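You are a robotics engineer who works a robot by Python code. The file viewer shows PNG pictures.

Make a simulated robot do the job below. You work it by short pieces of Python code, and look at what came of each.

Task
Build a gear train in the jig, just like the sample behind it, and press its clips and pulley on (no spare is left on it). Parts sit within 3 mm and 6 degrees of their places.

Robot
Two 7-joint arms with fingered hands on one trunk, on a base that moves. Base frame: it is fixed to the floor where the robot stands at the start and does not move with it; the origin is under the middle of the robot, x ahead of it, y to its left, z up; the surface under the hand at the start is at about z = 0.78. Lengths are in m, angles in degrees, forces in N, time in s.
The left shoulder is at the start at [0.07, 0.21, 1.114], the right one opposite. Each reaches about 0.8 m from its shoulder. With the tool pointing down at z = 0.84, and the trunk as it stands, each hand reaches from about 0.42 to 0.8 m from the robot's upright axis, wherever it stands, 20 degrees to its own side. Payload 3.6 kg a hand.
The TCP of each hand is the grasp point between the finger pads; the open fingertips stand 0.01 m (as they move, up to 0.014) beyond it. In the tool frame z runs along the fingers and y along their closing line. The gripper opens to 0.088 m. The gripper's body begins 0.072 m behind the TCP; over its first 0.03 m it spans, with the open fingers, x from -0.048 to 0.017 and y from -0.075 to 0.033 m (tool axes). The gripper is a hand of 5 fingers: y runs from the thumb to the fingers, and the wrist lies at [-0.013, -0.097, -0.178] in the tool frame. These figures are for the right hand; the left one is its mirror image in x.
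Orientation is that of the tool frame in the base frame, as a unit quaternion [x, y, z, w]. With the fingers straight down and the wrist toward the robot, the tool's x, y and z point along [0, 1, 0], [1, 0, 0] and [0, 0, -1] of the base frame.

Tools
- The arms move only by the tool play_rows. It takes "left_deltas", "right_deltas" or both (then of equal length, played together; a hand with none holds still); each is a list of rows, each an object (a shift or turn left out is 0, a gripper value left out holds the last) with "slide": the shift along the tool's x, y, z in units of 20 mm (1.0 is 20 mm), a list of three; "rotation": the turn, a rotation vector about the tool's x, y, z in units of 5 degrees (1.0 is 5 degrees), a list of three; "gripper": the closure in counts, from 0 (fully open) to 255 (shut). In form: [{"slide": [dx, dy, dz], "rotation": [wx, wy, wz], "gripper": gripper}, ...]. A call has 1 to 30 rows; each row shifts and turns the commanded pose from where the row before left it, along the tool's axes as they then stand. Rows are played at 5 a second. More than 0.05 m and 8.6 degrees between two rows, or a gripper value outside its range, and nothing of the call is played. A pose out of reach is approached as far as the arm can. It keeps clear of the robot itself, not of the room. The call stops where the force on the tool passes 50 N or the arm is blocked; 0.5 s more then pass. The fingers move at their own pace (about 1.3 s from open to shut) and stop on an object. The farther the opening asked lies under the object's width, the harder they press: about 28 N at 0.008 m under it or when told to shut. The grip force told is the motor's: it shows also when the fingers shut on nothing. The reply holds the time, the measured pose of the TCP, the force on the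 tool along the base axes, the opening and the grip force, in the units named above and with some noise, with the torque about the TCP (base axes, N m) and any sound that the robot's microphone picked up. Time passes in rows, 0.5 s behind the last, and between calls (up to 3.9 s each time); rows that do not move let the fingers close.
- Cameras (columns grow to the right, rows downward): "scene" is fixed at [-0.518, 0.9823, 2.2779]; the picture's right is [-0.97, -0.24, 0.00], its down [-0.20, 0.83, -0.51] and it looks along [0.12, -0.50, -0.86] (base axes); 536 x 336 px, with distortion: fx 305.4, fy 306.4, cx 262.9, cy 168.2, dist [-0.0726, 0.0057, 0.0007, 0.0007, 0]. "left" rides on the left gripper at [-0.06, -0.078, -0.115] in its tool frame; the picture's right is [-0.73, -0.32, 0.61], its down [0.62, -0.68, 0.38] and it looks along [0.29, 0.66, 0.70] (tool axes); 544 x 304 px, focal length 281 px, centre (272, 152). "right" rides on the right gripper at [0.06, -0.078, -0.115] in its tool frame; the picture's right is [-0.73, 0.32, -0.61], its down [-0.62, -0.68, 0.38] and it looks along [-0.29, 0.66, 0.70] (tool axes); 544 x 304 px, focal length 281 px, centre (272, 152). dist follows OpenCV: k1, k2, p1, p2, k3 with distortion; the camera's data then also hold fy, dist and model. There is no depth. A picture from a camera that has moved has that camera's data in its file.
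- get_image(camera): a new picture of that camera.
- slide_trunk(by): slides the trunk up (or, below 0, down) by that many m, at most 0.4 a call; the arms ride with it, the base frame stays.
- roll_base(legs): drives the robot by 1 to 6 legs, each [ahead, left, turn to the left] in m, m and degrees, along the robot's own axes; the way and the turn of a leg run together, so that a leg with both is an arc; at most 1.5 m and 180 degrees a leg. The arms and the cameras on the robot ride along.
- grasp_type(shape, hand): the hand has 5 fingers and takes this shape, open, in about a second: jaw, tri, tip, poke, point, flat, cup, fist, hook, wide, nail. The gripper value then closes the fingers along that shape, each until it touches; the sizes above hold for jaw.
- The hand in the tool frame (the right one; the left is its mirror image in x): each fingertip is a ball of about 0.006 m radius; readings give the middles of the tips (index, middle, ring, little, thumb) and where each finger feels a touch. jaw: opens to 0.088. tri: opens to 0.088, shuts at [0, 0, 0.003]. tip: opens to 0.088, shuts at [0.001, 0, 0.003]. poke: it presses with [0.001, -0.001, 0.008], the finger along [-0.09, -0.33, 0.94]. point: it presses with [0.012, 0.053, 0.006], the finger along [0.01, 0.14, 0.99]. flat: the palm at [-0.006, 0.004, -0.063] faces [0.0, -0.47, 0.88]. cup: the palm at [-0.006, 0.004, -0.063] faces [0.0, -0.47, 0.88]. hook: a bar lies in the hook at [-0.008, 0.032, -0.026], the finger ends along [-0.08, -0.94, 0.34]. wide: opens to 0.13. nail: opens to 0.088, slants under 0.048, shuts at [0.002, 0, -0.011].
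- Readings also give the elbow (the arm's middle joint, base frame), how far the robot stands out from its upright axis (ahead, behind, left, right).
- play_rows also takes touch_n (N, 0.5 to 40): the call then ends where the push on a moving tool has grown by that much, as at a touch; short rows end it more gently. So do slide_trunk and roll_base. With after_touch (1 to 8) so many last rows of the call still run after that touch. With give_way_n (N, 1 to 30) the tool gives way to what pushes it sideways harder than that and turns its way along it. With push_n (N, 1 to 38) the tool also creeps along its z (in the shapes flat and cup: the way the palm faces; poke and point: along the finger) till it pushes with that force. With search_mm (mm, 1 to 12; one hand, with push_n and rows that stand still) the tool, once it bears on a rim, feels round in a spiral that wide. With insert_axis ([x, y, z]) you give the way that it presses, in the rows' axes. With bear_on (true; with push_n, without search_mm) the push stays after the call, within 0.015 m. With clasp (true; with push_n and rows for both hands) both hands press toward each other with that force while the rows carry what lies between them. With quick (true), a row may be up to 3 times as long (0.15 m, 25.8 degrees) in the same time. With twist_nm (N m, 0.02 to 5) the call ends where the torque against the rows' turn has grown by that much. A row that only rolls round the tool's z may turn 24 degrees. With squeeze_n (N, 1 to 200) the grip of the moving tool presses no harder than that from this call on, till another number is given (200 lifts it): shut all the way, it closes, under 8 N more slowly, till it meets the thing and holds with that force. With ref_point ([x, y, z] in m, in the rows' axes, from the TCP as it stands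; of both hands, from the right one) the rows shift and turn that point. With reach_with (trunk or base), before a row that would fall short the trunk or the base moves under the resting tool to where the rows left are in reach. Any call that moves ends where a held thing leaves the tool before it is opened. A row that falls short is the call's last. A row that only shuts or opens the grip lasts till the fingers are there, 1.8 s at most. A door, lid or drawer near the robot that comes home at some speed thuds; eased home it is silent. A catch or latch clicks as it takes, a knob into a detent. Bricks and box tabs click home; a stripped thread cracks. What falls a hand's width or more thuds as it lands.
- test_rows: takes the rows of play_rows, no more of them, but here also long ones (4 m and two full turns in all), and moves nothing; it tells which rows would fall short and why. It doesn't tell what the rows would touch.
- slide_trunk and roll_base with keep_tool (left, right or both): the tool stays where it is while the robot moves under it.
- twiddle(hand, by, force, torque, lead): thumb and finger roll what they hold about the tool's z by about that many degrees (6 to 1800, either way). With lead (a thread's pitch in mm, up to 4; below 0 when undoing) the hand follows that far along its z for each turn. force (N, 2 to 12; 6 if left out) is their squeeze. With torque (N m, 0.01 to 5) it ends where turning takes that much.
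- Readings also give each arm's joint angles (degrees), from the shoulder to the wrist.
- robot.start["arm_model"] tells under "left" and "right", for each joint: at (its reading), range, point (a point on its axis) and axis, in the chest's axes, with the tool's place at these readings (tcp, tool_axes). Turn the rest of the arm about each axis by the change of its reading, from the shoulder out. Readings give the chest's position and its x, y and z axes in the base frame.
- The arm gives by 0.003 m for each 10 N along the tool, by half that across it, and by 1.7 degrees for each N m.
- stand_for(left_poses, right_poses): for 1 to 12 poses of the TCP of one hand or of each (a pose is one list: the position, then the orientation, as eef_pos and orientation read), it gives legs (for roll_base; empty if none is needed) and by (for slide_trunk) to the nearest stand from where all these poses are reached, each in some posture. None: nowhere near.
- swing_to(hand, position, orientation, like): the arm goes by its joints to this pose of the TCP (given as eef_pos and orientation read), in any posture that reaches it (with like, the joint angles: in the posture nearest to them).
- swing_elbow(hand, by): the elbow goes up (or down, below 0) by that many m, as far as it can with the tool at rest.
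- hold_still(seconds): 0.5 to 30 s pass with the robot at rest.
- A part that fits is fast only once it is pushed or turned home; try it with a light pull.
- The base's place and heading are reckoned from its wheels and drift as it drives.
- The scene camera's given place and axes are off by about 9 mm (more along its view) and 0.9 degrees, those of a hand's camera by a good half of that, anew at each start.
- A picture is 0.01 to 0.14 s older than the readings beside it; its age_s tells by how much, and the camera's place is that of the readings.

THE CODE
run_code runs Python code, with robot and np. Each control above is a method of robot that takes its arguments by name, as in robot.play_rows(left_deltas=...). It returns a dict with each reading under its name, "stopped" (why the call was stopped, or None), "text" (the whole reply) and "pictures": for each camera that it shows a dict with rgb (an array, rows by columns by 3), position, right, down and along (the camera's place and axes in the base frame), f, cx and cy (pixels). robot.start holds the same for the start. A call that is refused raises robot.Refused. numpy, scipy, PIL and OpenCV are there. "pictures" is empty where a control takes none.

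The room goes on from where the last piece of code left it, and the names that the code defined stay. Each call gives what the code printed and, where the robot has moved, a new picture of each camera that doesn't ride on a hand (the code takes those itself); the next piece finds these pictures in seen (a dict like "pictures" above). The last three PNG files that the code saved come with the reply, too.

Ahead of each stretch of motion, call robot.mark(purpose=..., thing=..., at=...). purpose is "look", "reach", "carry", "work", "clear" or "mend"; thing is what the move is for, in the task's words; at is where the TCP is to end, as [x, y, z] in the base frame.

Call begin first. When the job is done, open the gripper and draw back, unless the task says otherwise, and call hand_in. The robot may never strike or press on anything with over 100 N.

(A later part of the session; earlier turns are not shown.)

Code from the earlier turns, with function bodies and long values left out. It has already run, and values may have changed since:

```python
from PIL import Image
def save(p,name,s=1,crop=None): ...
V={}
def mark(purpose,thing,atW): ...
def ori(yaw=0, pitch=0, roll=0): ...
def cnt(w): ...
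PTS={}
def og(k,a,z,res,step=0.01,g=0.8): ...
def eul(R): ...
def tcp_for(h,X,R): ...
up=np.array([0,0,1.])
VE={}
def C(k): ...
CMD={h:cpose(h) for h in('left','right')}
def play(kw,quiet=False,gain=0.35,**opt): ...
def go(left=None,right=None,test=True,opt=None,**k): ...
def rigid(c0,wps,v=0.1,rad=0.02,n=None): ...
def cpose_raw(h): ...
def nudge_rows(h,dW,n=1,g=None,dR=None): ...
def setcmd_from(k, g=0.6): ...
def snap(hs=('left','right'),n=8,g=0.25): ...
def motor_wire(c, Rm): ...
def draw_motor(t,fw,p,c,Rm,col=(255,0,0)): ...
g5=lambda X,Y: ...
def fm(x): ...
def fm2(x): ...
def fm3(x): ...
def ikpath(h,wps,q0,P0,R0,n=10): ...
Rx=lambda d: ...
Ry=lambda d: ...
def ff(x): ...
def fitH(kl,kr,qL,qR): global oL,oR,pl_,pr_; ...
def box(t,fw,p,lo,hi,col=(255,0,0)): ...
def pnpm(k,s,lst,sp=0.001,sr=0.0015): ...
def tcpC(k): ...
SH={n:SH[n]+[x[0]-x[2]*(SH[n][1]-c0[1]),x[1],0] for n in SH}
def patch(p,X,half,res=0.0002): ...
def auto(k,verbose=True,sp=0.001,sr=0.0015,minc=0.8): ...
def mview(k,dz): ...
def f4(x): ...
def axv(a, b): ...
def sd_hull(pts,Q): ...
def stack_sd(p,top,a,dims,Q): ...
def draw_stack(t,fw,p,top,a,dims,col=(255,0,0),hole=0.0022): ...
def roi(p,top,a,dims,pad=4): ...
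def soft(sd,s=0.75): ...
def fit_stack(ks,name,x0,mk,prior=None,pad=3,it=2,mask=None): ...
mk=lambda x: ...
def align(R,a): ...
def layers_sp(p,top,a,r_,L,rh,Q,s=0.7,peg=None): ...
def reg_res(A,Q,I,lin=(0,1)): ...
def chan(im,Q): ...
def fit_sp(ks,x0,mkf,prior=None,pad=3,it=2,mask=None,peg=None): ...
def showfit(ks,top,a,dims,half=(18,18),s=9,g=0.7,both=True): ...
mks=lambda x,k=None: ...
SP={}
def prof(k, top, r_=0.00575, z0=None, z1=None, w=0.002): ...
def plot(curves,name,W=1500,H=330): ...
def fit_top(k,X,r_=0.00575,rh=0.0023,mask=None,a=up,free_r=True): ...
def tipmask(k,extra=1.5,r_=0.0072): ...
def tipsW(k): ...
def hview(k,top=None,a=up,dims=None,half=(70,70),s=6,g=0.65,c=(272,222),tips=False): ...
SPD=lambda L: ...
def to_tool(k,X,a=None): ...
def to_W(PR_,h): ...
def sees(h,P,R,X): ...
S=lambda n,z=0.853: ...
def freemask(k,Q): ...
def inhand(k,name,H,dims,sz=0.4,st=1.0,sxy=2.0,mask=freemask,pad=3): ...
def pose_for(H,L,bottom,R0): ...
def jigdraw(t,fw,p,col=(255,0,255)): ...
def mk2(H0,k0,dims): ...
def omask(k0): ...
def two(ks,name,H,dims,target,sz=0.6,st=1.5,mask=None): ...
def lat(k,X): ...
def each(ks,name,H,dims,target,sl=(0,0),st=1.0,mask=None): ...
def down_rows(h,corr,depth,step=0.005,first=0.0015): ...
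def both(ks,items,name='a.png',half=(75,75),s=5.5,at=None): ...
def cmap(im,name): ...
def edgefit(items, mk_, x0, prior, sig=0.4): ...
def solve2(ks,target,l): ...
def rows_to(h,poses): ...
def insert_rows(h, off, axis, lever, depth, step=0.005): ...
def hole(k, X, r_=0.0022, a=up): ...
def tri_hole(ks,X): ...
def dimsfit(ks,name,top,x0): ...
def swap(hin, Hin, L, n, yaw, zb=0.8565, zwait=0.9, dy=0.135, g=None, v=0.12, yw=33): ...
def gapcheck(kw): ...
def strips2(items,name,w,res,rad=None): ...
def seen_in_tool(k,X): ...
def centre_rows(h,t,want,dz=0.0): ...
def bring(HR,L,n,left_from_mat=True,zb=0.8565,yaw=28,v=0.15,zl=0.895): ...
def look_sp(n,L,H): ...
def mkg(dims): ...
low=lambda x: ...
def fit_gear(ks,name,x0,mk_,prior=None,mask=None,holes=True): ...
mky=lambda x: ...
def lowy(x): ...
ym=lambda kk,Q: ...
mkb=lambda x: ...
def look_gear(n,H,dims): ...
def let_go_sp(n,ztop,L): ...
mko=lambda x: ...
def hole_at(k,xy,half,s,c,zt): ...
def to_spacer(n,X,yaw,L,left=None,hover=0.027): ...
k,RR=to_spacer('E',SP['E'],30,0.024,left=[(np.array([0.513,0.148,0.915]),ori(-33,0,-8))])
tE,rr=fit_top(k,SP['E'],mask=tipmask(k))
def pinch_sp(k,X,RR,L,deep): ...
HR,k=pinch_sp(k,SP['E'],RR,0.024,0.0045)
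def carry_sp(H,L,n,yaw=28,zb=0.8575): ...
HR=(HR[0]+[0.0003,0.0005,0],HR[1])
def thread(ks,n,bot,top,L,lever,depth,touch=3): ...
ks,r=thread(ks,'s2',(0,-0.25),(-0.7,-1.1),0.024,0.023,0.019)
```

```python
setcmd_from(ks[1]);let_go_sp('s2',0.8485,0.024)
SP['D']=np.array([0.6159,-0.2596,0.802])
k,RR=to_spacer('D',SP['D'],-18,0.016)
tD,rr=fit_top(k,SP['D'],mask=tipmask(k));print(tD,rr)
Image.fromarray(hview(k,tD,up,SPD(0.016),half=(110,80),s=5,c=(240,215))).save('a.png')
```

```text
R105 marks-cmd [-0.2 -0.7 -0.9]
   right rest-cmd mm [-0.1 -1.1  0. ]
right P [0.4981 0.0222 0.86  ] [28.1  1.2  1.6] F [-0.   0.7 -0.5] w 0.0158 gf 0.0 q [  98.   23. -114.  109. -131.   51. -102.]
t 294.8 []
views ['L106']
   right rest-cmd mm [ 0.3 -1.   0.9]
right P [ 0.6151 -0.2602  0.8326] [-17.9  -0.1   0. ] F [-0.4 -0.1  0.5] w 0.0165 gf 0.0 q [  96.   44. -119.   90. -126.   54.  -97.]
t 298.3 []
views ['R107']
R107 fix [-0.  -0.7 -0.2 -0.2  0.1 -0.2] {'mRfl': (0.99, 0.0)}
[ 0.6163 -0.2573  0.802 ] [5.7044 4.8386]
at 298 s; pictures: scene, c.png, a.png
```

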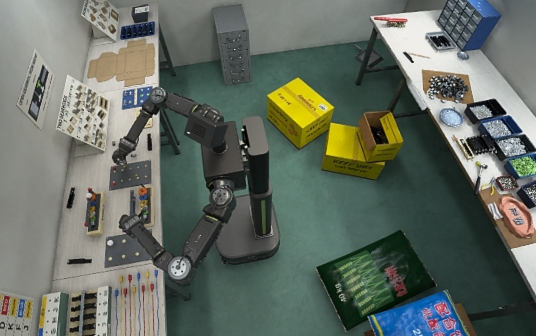

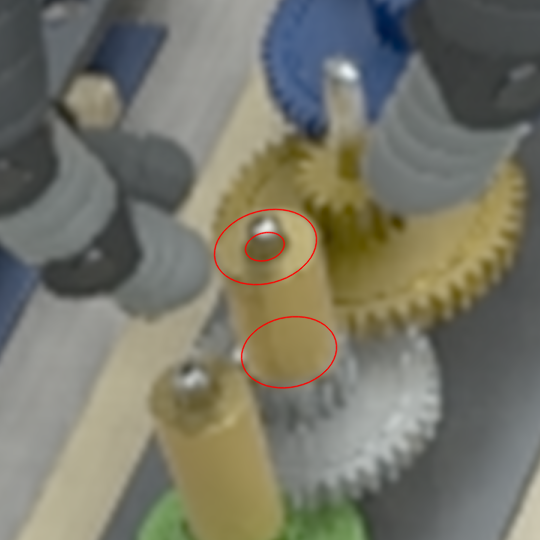

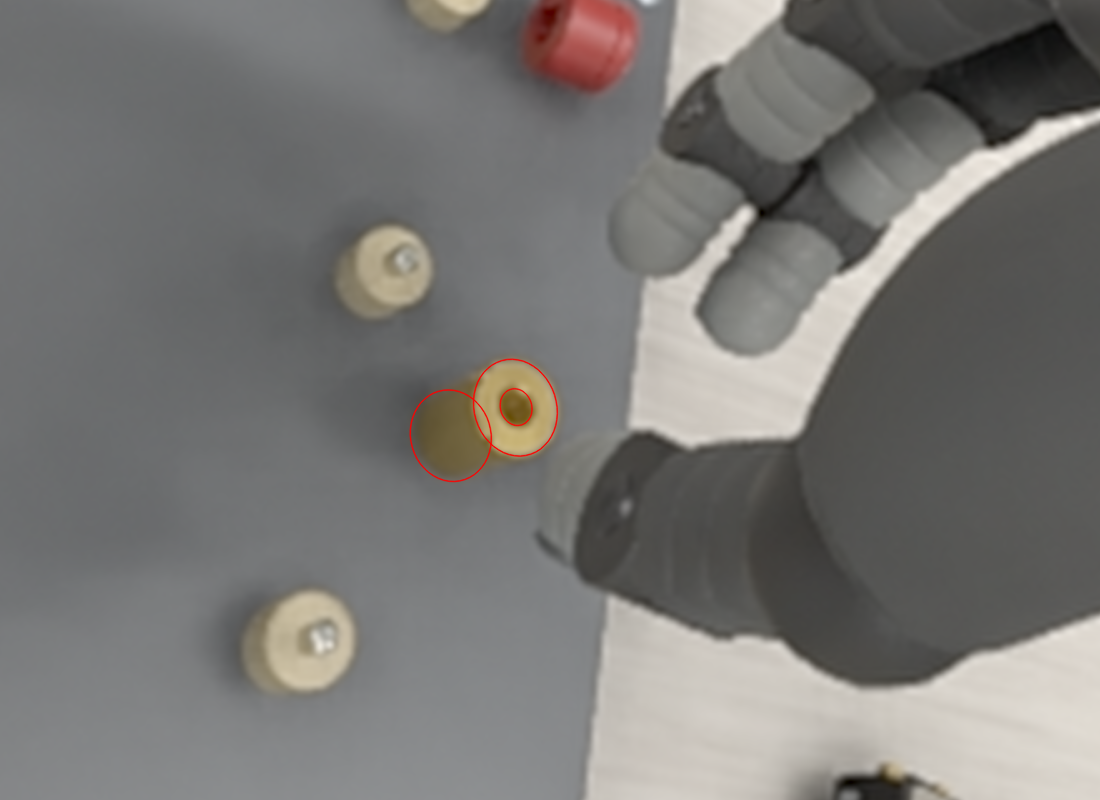

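```python
SP['D']=tD.copy();HR,k=pinch_sp(k,SP['D'],ori(-22),0.016,0.0042);save(V[k],'b.png',2)
```

```text
R107 marks-cmd [-0.  -0.9 -0. ]
   right rest-cmd mm [-1.1 -0.9  1.5]
right P [ 0.6145 -0.2579  0.802 ] [-21.9  -0.2   0.1] F [ 0.4 -0.6 -0.2] w 0.0165 gf 0.1 q [  92.   42. -119.   87. -130.   54.  -90.]
t 299.7 []
views ['R108']
R108 no marks
R108 bore in tool [ 0.76  1.1  -0.75] W [ 0.6164 -0.2572  0.802 ]
Traceback (most recent call last):
  File "code167", line 1, in <module>
    SP['D']=tD.copy();HR,k=pinch_sp(k,SP['D'],ori(-22),0.016,0.0042);save(V[k],'b.png',2)
                           ~~~~~~~~^^^^^^^^^^^^^^^^^^^^^^^^^^^^^^^^^
  File "code163", line 6, in pinch_sp
    setcmd_from(k);r=play({'right_deltas':centre_rows('right',tr,(0.0002,0.0006))},squeeze_n=4)
    ~~~~~~~~~~~^^^
  File "code41", line 6, in setcmd_from
    h=HAND(k);P,R=tcp_of(h,V[k]);e=VE[k];Rr=Rot.from_rotvec(e[3:]).as_matrix()
                                   ~~^^^
KeyError: 'R108'
at 300 s; pictures: scene
```

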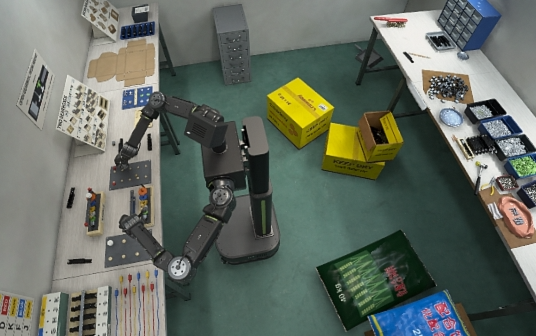

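```python
_sf=setcmd_from
def setcmd_from(k,g=0.6):
    if k in VE: _sf(k,g)
k='R108';X=SP['D'];tr=seen_in_tool(k,X);im1=hview(k,X,up,SPD(0.016),half=(45,45),s=8,c=(259,215))
r=play({'right_deltas':centre_rows('right',tr,(0.0002,0.0006),0.0004)},squeeze_n=4)
k=snap(('right',))[0];auto(k,verbose=False);P,R=tcpC(k);HR=(np.array([0.0004,0.0009,(R.T@(X-P))[2]]),np.array([0,0,-1.]));print(HR)
Image.fromarray(np.hstack([im1,hview(k,*to_W((P,R),HR),SPD(0.016),half=(45,45),s=8,c=(259,215))])).save('a.png');save(V[k],'b.png',2)
```

```text
R108 bore in tool [ 0.76  1.1  -0.75] W [ 0.6164 -0.2572  0.802 ]
   right rest-cmd mm [-0.3  1.   1.7]
right P [ 0.6157 -0.2561  0.8023] [-21.9  -0.1   0.2] F [0.4 0.2 0.1] w 0.0048 gf 3.4 q [  93.   41. -121.   87. -129.   53.  -89.]
   tips [[0.0071, 0.0091, 0.0026], [-0.007, 0.0081, 0.0045], [0.0012, -0.0092, 0.0022]] touch [[0.0041, 0.0063, 0.0036], [-0.0042, 0.0053, 0.0038], None, None, [0.0002, -0.0043, 0.0029]]
t 302.0 []
views ['R109']
R109 no marks
(array([ 0.0004,  0.0009, -0.0005]), array([ 0.,  0., -1.]))
at 302 s; pictures: scene, a.png, b.png
```

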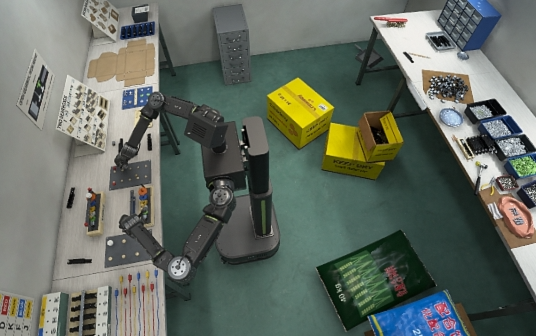

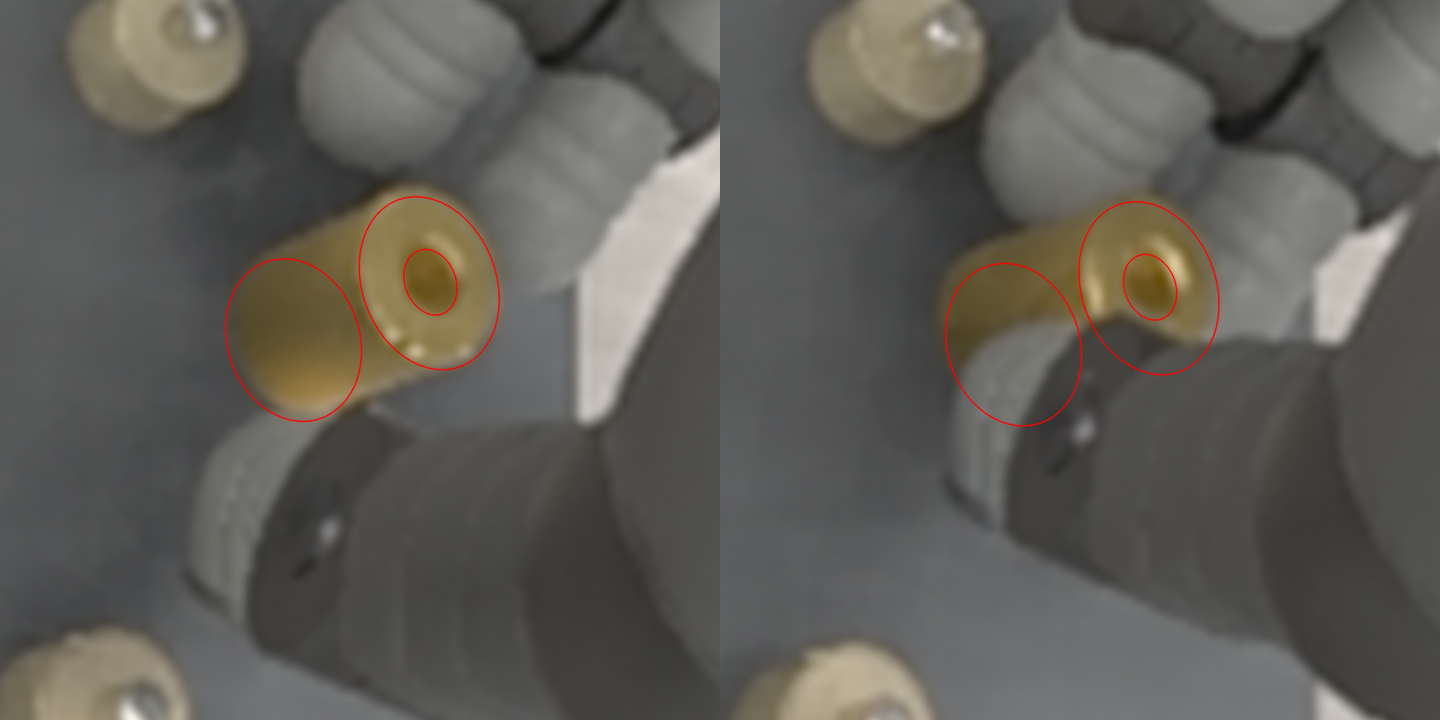

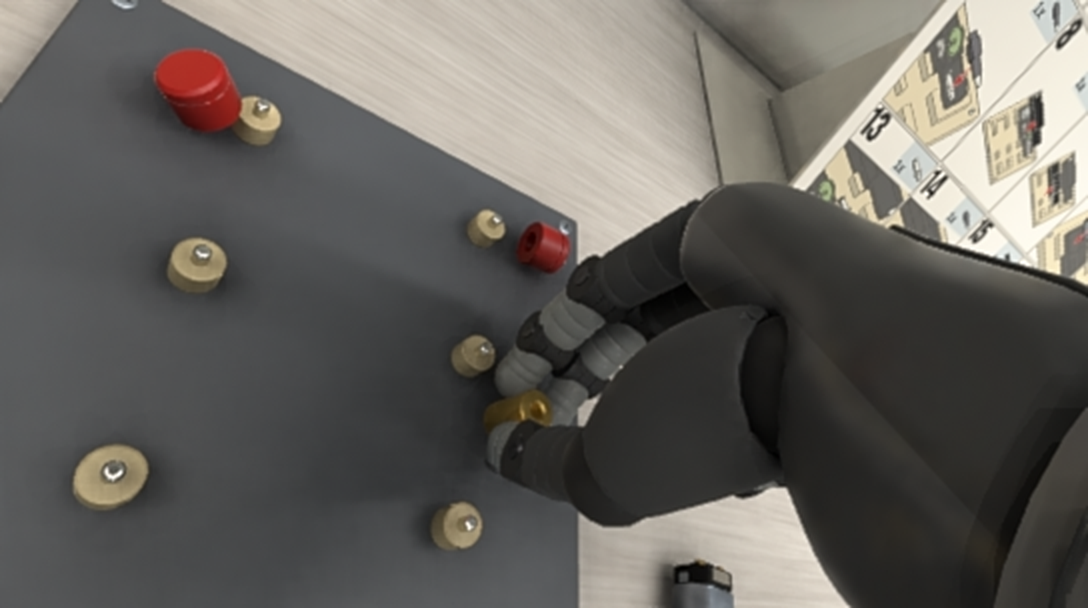

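```python
a_=np.array([-0.06,-0.03,-1.]);HR=(HR[0]+[0,0.0003,0],a_/np.linalg.norm(a_));ks=carry_sp(HR,0.016,'s3')
```

```text
right rest-cmd mm [0.2 0.6 1. ]
right P [0.4983 0.0003 0.874 ] [27.6 -3.5 -1.7] F [ 0.2 -0.8 -0.1] w 0.0048 gf 3.8 q [ 102.   24. -115.  110. -124.   54. -107.]
   tips [[0.0071, 0.0091, 0.0026], [-0.0079, 0.0068, 0.0025], [0.0012, -0.0092, 0.0022]] touch [[0.0052, 0.0062, 0.0027], [-0.0044, 0.0045, 0.0032], None, None, [0.0008, -0.0043, 0.0027]]
t 305.6 []
views ['L110', 'R110']
middle columns [200, 601] mm/px 0.06999999999999999
model top [0.0015 0.0008 0.8744]
at 306 s; pictures: scene, b.png
```

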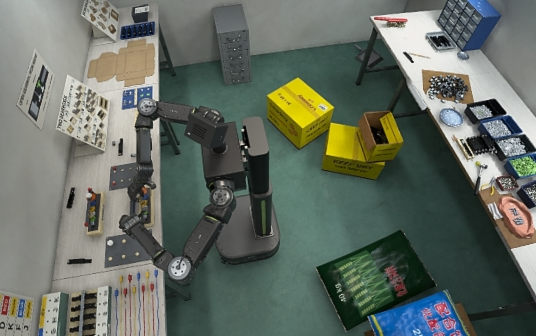

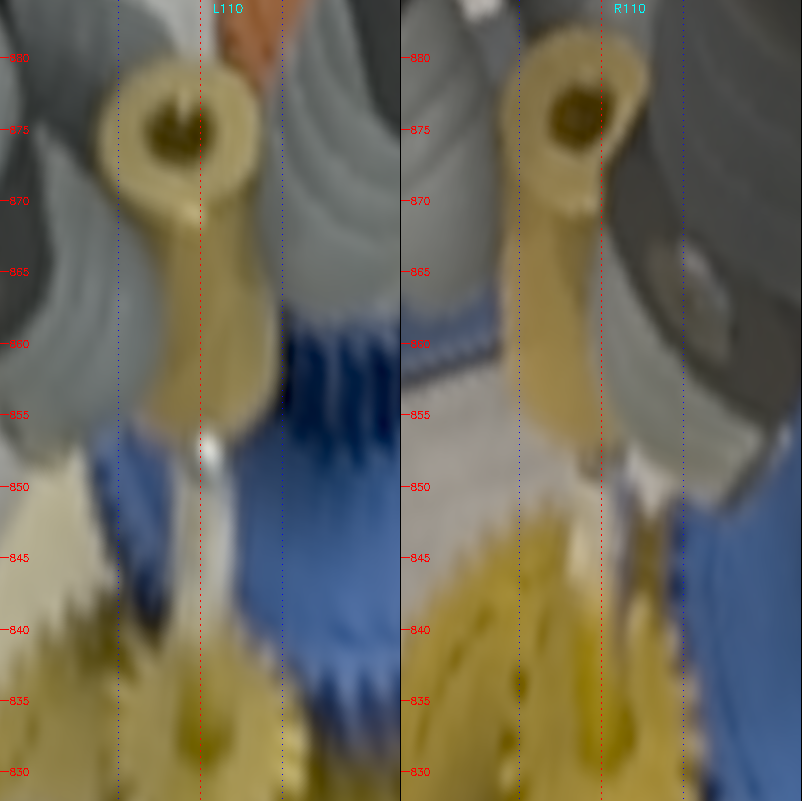

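```python
ks,r=thread(ks,'s3',(-0.35,-1.25),(-1.55,-1.4),0.016,0.0155,0.021)
```

```text
[-0.0003  0.0014  0.    ] [0.0012 0.0011 0.    ]
   right rest-cmd mm [ 1.2 -0.3  0.1]
right P [ 0.4983 -0.0016  0.8524] [27.6 -6.2  2.7] F [ 0.3 -0.1 -0.6] w 0.006 gf 4.0 q [  99.   23. -117.  112. -137.   57. -100.]
   tips [[0.0077, 0.0092, 0.003], [-0.0079, 0.0068, 0.0025], [0.0001, -0.0098, 0.0019]] touch [[0.0037, 0.0058, 0.0029], [-0.0036, 0.0051, 0.0027], None, None, [0.0002, -0.0038, 0.0026]]
t 307.5 []
views ['L111', 'R111']
at 307 s; pictures: scene, a.png
```

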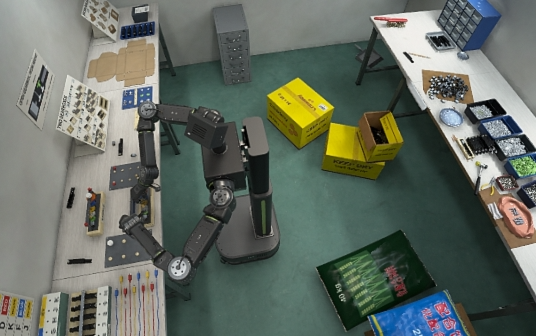

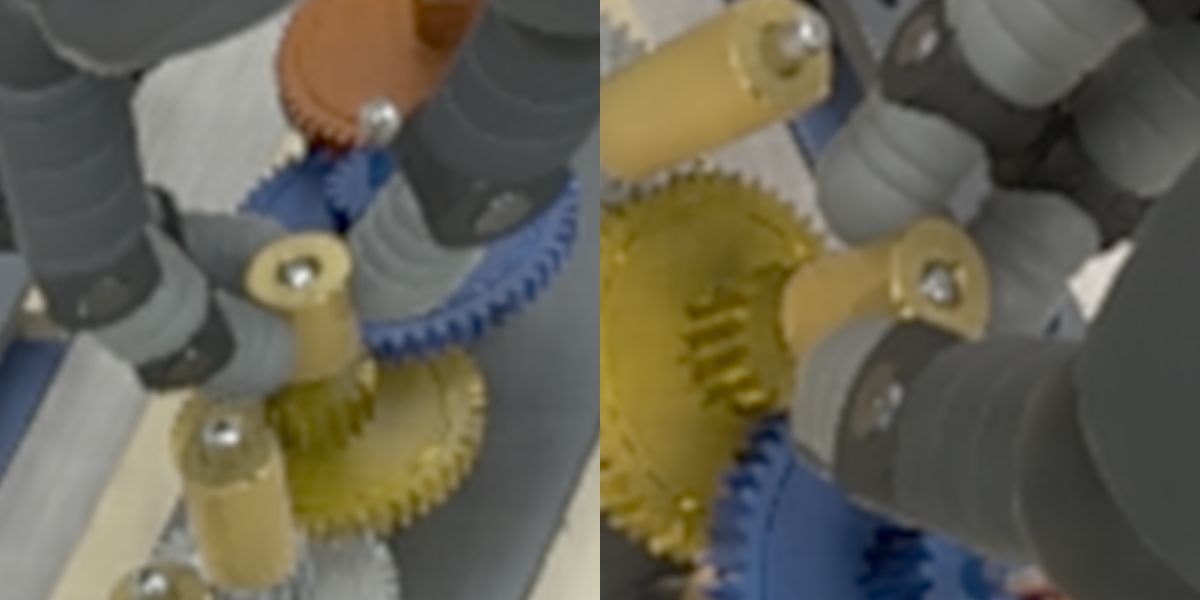

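```python
setcmd_from(ks[1]);let_go_sp('s3',0.848,0.016)
k,RR=to_spacer('G',SP['G'],20,0.008,hover=0.024)
tG,rr=fit_top(k,SP['G'],mask=tipmask(k));print(tG,rr)
Image.fromarray(hview(k,tG,up,SPD(0.008),half=(90,60),s=6,c=(240,215))).save('a.png')
```

```text
R111 marks-cmd [0.7 1.2 0.2]
   right rest-cmd mm [ 0.1 -0.9 -0.1]
right P [ 0.4981 -0.0016  0.8524] [27.6 -6.2  2.7] F [ 0.4  0.2 -0.4] w 0.017 gf 0.1 q [  99.   23. -117.  112. -137.   57. -100.]
t 308.9 []
views ['L112']
   right rest-cmd mm [-0.8 -1.8  0.1]
right P [ 0.5491 -0.1921  0.8208] [20.2 -0.  -0.2] F [ 0.7 -1.  -1.2] w 0.0178 gf 0.0 q [  98.   49. -123.  104. -126.   35. -123.]
t 311.8 []
views ['R113']
R113 fix [ 0.1 -0.5 -0.6  0.1  0.5  2.7] {'jfr': (0.96, 0.3), 'mRfl': (0.97, 0.2), 'b5': (0.99, 0.7), 'bR': (0.87, 0.9), 'mRnl': (0.99, 0.3)}
[ 0.551  -0.1899  0.794 ] [5.8188 2.3721]
at 312 s; pictures: scene, c.png, a.png
```

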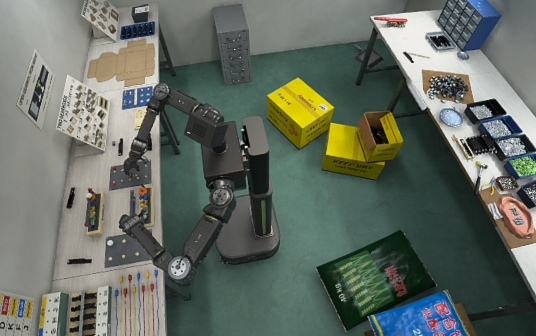

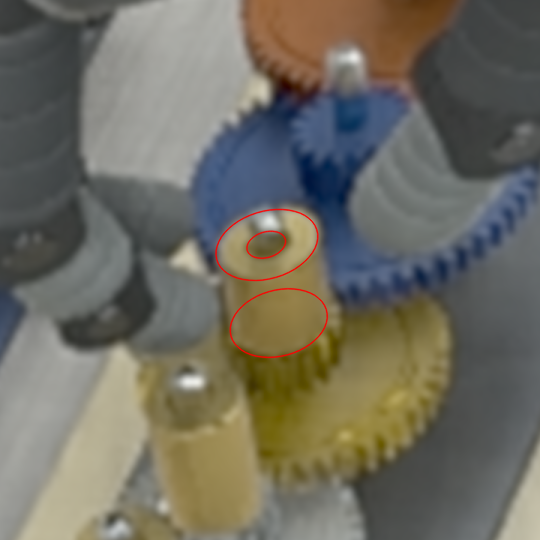

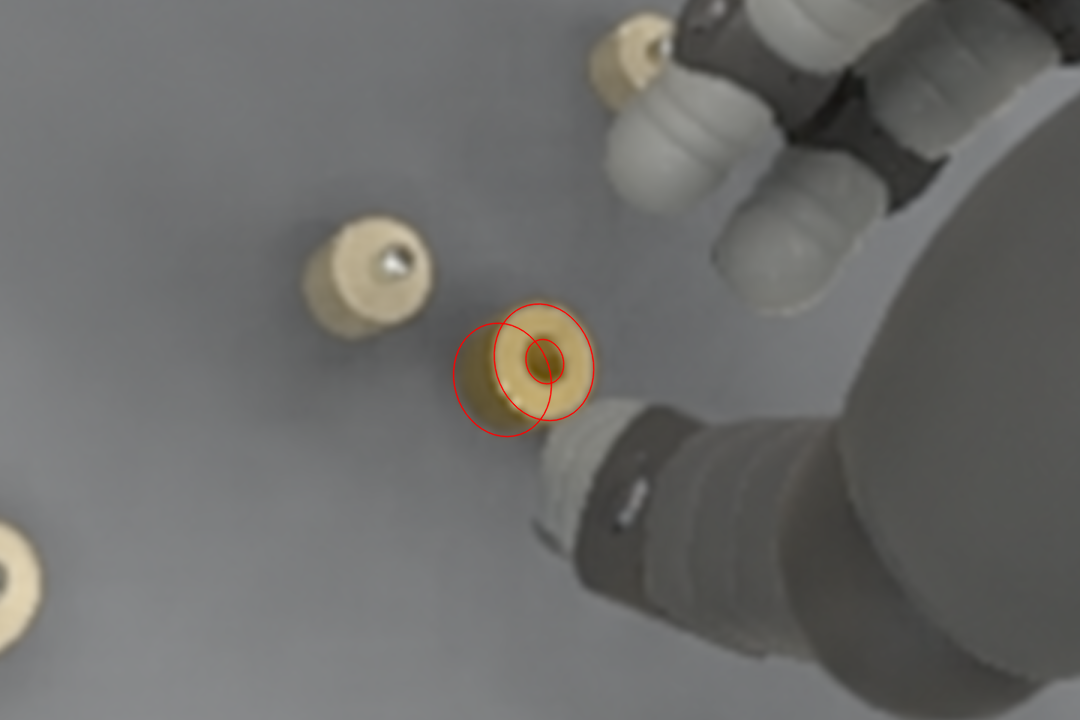

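```python
setcmd_from(k,0.8);SP['G']=tG.copy()
PR=tcp_for('right',SP['G'],RR)+RR@[0,0.0006,0];PR[2]=0.7995
mark('reach','spacer',PR-[0,0,0.0025])
r=go(right=[(PR,RR)],v=0.05)
r=play({'right_deltas':nudge_rows('right',[0,0,-0.004],4)},touch_n=2)
k=snap(('right',))[0];auto(k);tr=seen_in_tool(k,SP['G']);im1=hview(k,SP['G'],up,SPD(0.008),half=(45,45),s=8,c=(259,215));Image.fromarray(im1).save('a.png')
```

```text
R113 marks-cmd [ 0.  -0.5 -0.6]
   right rest-cmd mm [-0.3  1.5 -0.5]
right P [ 0.5501 -0.1886  0.799 ] [19.7  0.  -0.1] F [-0.1  0.  -0.5] w 0.0178 gf 0.1 q [  96.   48. -125.  103. -130.   34. -119.]
t 312.9 []
   right rest-cmd mm [-0.4 -0.8  1.5]
right P [ 0.55   -0.1904  0.7969] [19.8 -0.  -0.1] F [ 0.4 -0.1  2.3] w 0.0178 gf 0.0 q [  96.   48. -125.  102. -130.   34. -119.]
   tips [[0.0081, 0.0151, 0.0033], [-0.0078, 0.0142, 0.0036], [-0.0003, -0.0147, 0.0028]] touch [None, [-0.0103, 0.0132, 0.0106], None, None, None]
t 314.1 []
views ['R114']
R114 fix [0.1 0.3 0.7 0.2 0.6 0.1] {'jfr': (0.96, 0.3), 'mRfl': (0.96, 0.5), 'bR': (0.94, 0.5), 'mRnl': (0.99, 0.1)}
R114 bore in tool [-0.44  0.68  2.75] W [ 0.551  -0.1898  0.794 ]
at 314 s; pictures: scene, a.png
```

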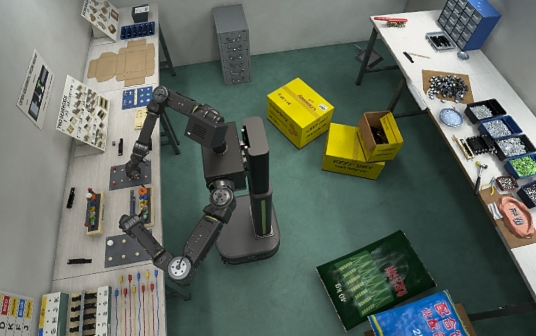

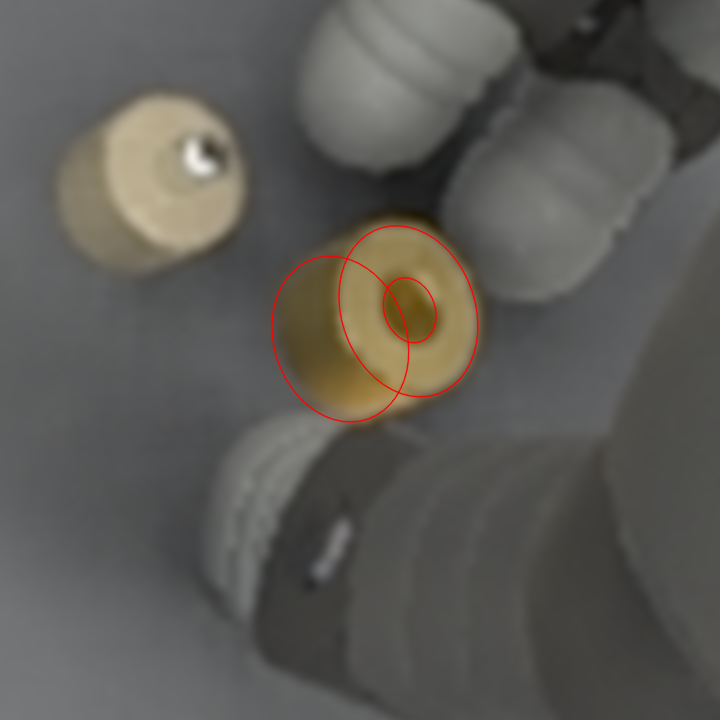

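```python
r=play({'right_deltas':[{'slide':[0,0,0.0002/0.02]},{'gripper':255}]},squeeze_n=4.5)
mark('carry','spacer',CMD['right'][0]+[0,0,0.02])
r=go(right=[(CMD['right'][0]+[0,0,0.02],CMD['right'][1])],v=0.03)
HR=(np.array([0.0004,0.0006,0.0028]),np.array([0,0,-1.]))
k=snap(('right',))[0];auto(k);Image.fromarray(hview(k,*to_W(tcpC(k),HR),SPD(0.008),half=(45,45),s=8,c=(259,215))).save('a.png')
```

```text
right rest-cmd mm [-0.7 -0.2  1.5]
right P [ 0.5495 -0.1901  0.7972] [19.8 -0.  -0.3] F [-1.3 -0.4  5.9] w 0.0046 gf 0.1 q [  96.   48. -125.  102. -130.   34. -119.]
   tips [[0.008, 0.0066, 0.003], [-0.007, 0.0077, 0.002], [-0.0001, -0.0133, 0.0029]] touch [None, [-0.0038, 0.0038, 0.0035], None, None, [0.0017, -0.0149, 0.0104]]
t 315.1 []
   right rest-cmd mm [-0.3  0.5  0. ]
right P [ 0.5497 -0.1894  0.8162] [19.6  0.1 -0.1] F [ 0.1 -0.4  0.1] w 0.0055 gf 4.6 q [  99.   48. -125.  104. -127.   35. -121.]
   tips [[0.0069, 0.0067, 0.0026], [-0.0066, 0.007, 0.0026], [-0.0002, -0.0102, 0.0021]] touch [[0.0041, 0.0024, 0.003], [-0.0038, 0.0045, 0.003], None, None, [0.0, -0.0056, 0.0021]]
t 316.6 []
views ['R115']
R115 fix [-0.   0.1 -1.   0.3  0.6  1.2] {'jfr': (0.95, 0.1), 'mRfl': (0.98, 0.1), 'b5': (0.99, 0.5), 'bR': (0.96, 0.7), 'mRnl': (0.99, 0.1)}
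at 317 s; pictures: scene, a.png
```

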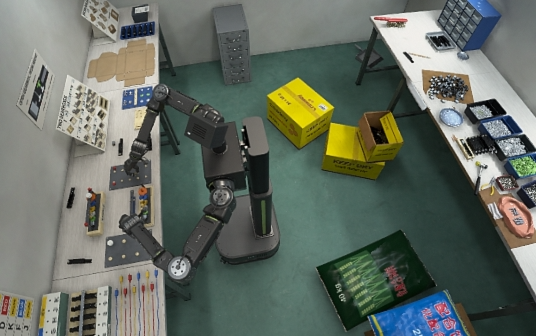

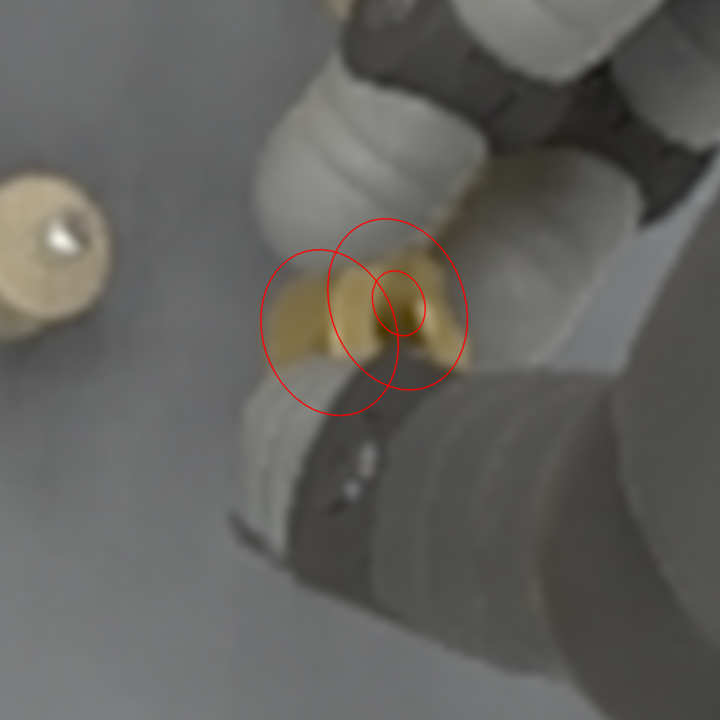

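```python
setcmd_from(k);HR=(np.array([0.0002,-0.0005,0.003]),HR[1])
PR,RR=pose_for(HR,0.008,S('s4',0.8575),ori(26));P1,R1=CMD['right']
mark('carry','spacer',PR)
r=go(right=[(np.array([0.548,-0.165,0.872]),R1),(np.array([0.53,-0.06,0.884]),RR),(PR+[0.004,-0.002,0.013],RR),(PR,RR)],v=0.14,rad=0.02)
ks=look_sp('s4',0.008,HR)
```

```text
R115 marks-cmd [-0.1  0.3 -1. ]
   right rest-cmd mm [-0.1  1.1  0.5]
right P [ 0.4992 -0.0254  0.869 ] [26.  -0.1  0.1] F [ 0.6  0.2 -0.3] w 0.0055 gf 4.8 q [ 101.   30. -117.  113. -129.   51. -104.]
   tips [[0.008, 0.0059, 0.0032], [-0.0066, 0.007, 0.0026], [-0.0002, -0.0102, 0.0021]] touch [[0.0039, 0.0029, 0.0031], [-0.0037, 0.004, 0.0036], None, None, [-0.0006, -0.0054, 0.0016]]
t 319.5 []
views ['L116', 'R116']
middle columns [200, 601] mm/px 0.06999999999999999
model top [0.     0.0007 0.8654]
at 320 s; pictures: scene, b.png
```

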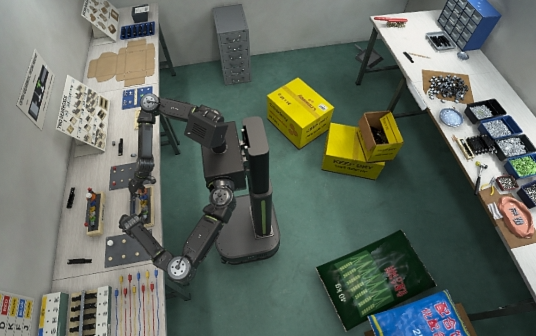

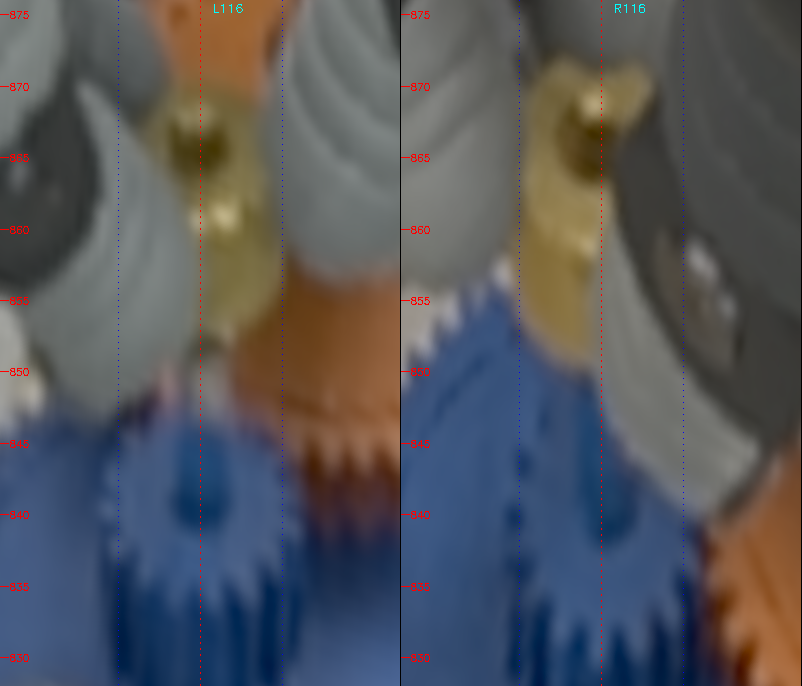

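```python
ks,r=thread(ks,'s4',(0,-0.85),(-0.1,-0.85),0.008,0.011,0.0155)
```

```text
[-0.0004  0.001   0.    ] [-0.0003  0.0009  0.    ]
   right rest-cmd mm [ 0.1 -0.2 -0.8]
right P [ 0.4996 -0.0272  0.8524] [26.  -0.7  0.8] F [-0.9  2.5  0.9] w 0.0047 gf 4.4 q [  99.   30. -117.  113. -133.   51. -102.]
   tips [[0.0065, 0.0066, 0.0034], [-0.0066, 0.007, 0.0026], [-0.0016, -0.0105, 0.0023]] touch [[0.0044, 0.0051, 0.0024], [-0.0044, 0.0043, 0.0028], None, None, [-0.0007, -0.0059, 0.0035]]
t 322.4 []
views ['L117', 'R117']
at 322 s; pictures: scene, a.png
```

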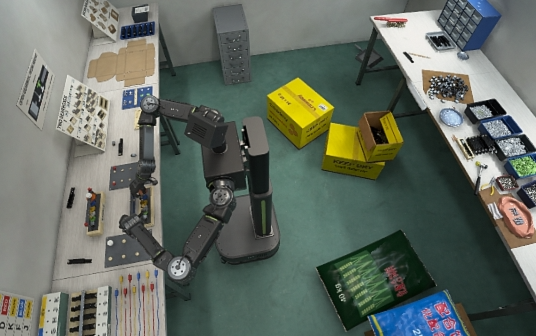

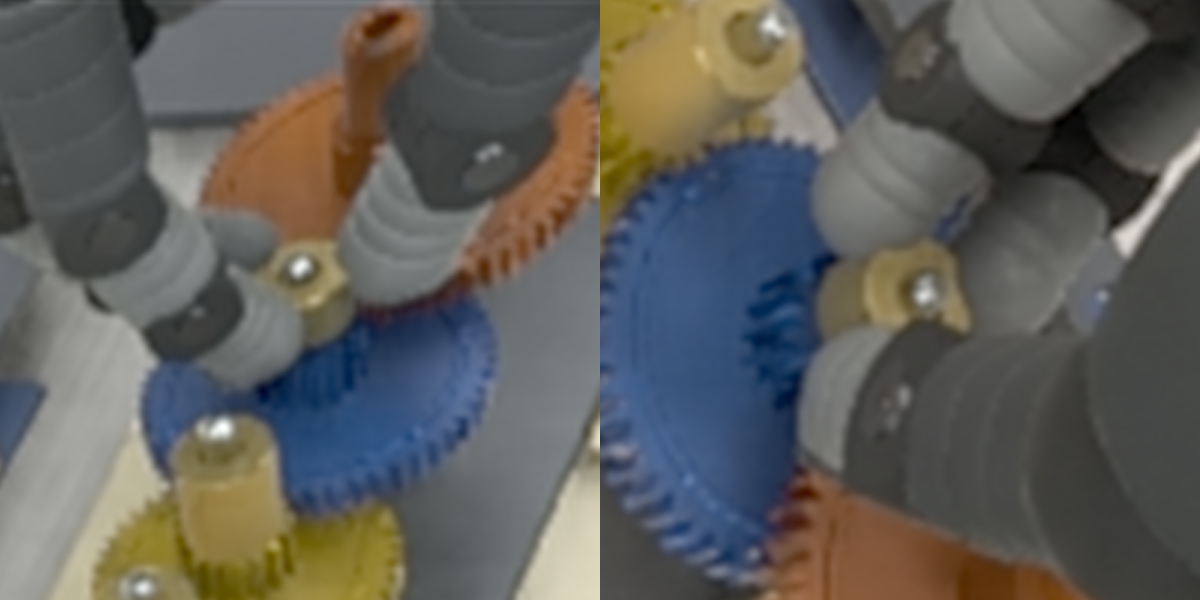

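```python
setcmd_from(ks[1]);let_go_sp('s4',0.848,0.008)
for n in('bL','b1','b2','b3','b4','b5','bR'):print(n,np.round(PTS[n],4))
ims=[og(k,(0.55,0.597,y0,y0+0.11),PTS['b3'][2],0.00014) for k,y0 in[('L66',0.01),('R66',-0.105)]]
Image.fromarray(np.vstack(ims)).save('a.png')
strips2([('R46',SH['pR'],0.835,0.872),('L73',SH['pL'],0.835,0.872),('R94',SH['pR'],0.835,0.872),('L94',SH['pR'],0.835,0.872)],'b.png',0.008,0.00005,[0.0025,0.005])
```

```text
R117 marks-cmd [-0.2 -0.1  0.1]
   right rest-cmd mm [ 0.  -0.4 -0.3]
right P [ 0.4995 -0.0276  0.8527] [26.  -0.7  0.8] F [-0.   0.2 -1.2] w 0.0163 gf 0.1 q [  99.   30. -117.  113. -133.   51. -102.]
t 324.1 []
views ['L118']
bL [0.5739 0.1012 0.7967]
b1 [0.5737 0.0482 0.7969]
b2 [0.5736 0.0258 0.7969]
b3 [0.5736 0.001  0.7969]
b4 [ 0.5734 -0.0261  0.7969]
b5 [ 0.5733 -0.0557  0.797 ]
bR [ 0.5733 -0.0905  0.7967]
middle columns [160, 481, 802, 1123] mm/px 0.05
at 324 s; pictures: scene, c.png, a.png, b.png
```

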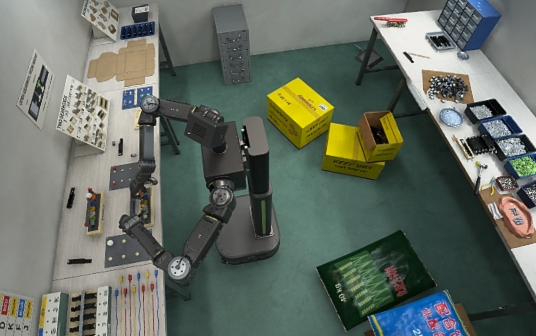

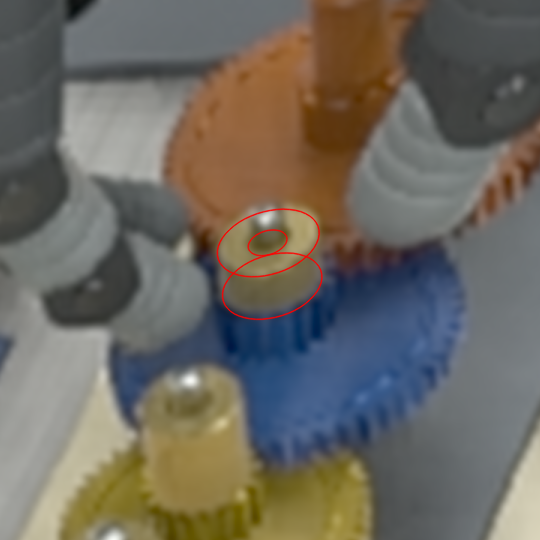

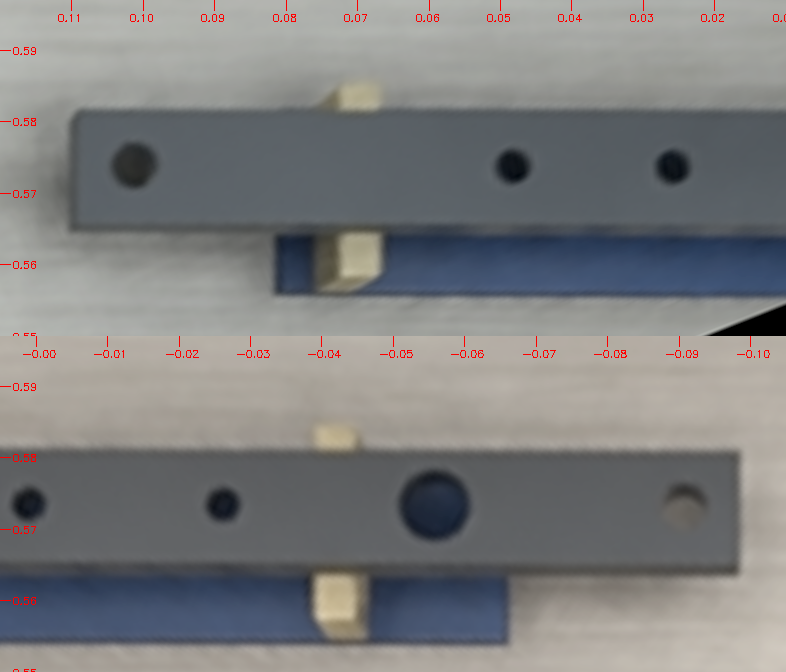

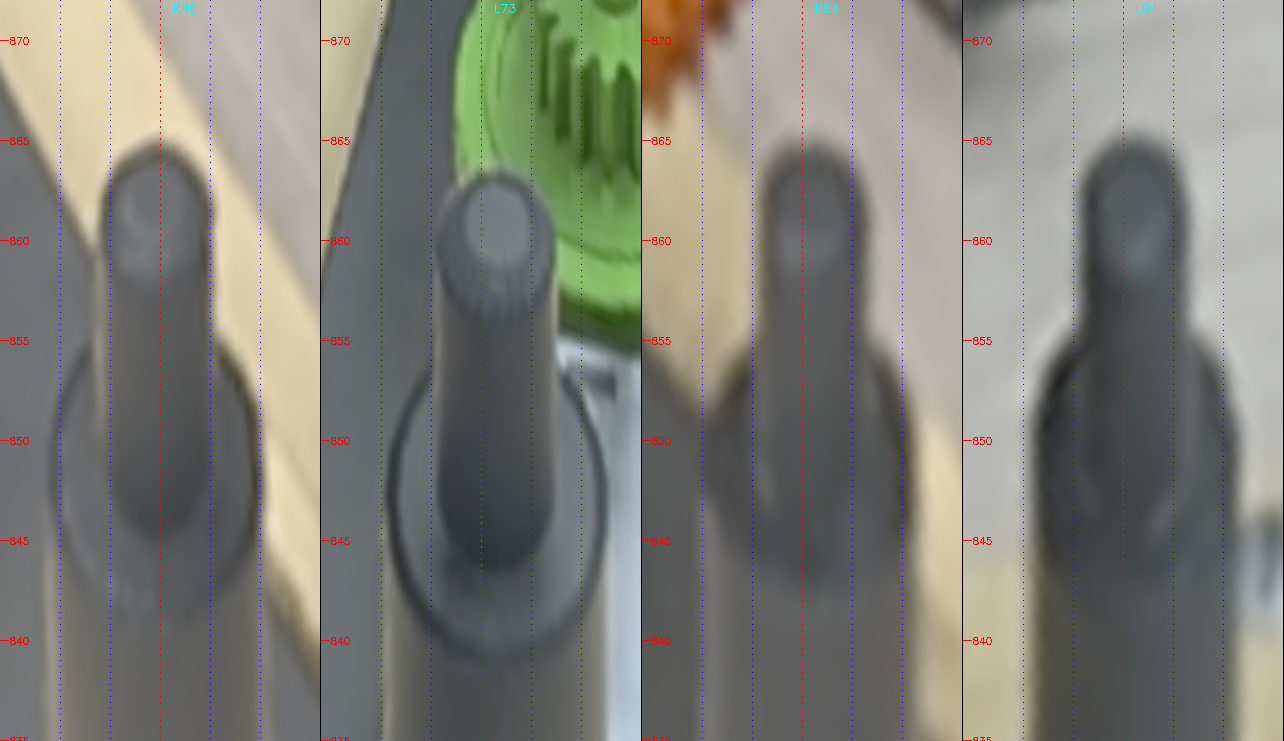

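```python
byaw=-np.degrees(np.arctan2(PTS['bL'][0]-PTS['bR'][0],PTS['bL'][1]-PTS['bR'][1]));print(byaw)
BC=np.array([0.5736,0.0055,0.7969]);RR=ori(byaw);PRh=BC+[0,0,0.035];P1,R1=CMD['right']
mark('reach','bridge',BC)
r=go(right=[(np.r_[P1[:2],0.885],R1),(PRh+[0,0,0.045],RR),(PRh,RR)],v=0.12,rad=0.015,gr=cnt(0.024),gat=0.4)
ks=snap()
for k in ks: auto(k)
save(V[ks[0]],'a.png',2);save(V[ks[1]],'b.png',3)
```

```text
-0.18634621698269208
   right rest-cmd mm [ 1.7 -1.4 -0. ]
right P [0.5753 0.0041 0.8319] [-0.3 -0.1  0.1] F [ 0.7 -0.6  0.3] w 0.0226 gf 0.1 q [  94.   14. -115.   89. -127.   61.  -87.]
t 327.3 []
views ['L119', 'R119']
L119 fix [-0.3  0.5  0.1 -0.7  0.8 -0.1] {'jfl': (0.91, 0.2), 'jnl': (0.95, 0.3), 'mLnr': (0.96, 0.3), 'mLfl': (0.99, 0.1), 'b1': (0.98, 0.1), 'b2': (0.99, 0.1), 'b3': (1.0, 0.3), 'bL': (0.95, 0.7), 'bR': (0.97, 0.3), 'mRnl': (0.99, 0.8)}
R119 fix [-0.1 -0.   0.8 -0.4 -0.1  1. ] {'b1': (0.98, 0.2), 'b2': (0.97, 0.1), 'b3': (0.9, 0.1), 'bL': (0.89, 2.1)}
at 327 s; pictures: scene, a.png, b.png
```

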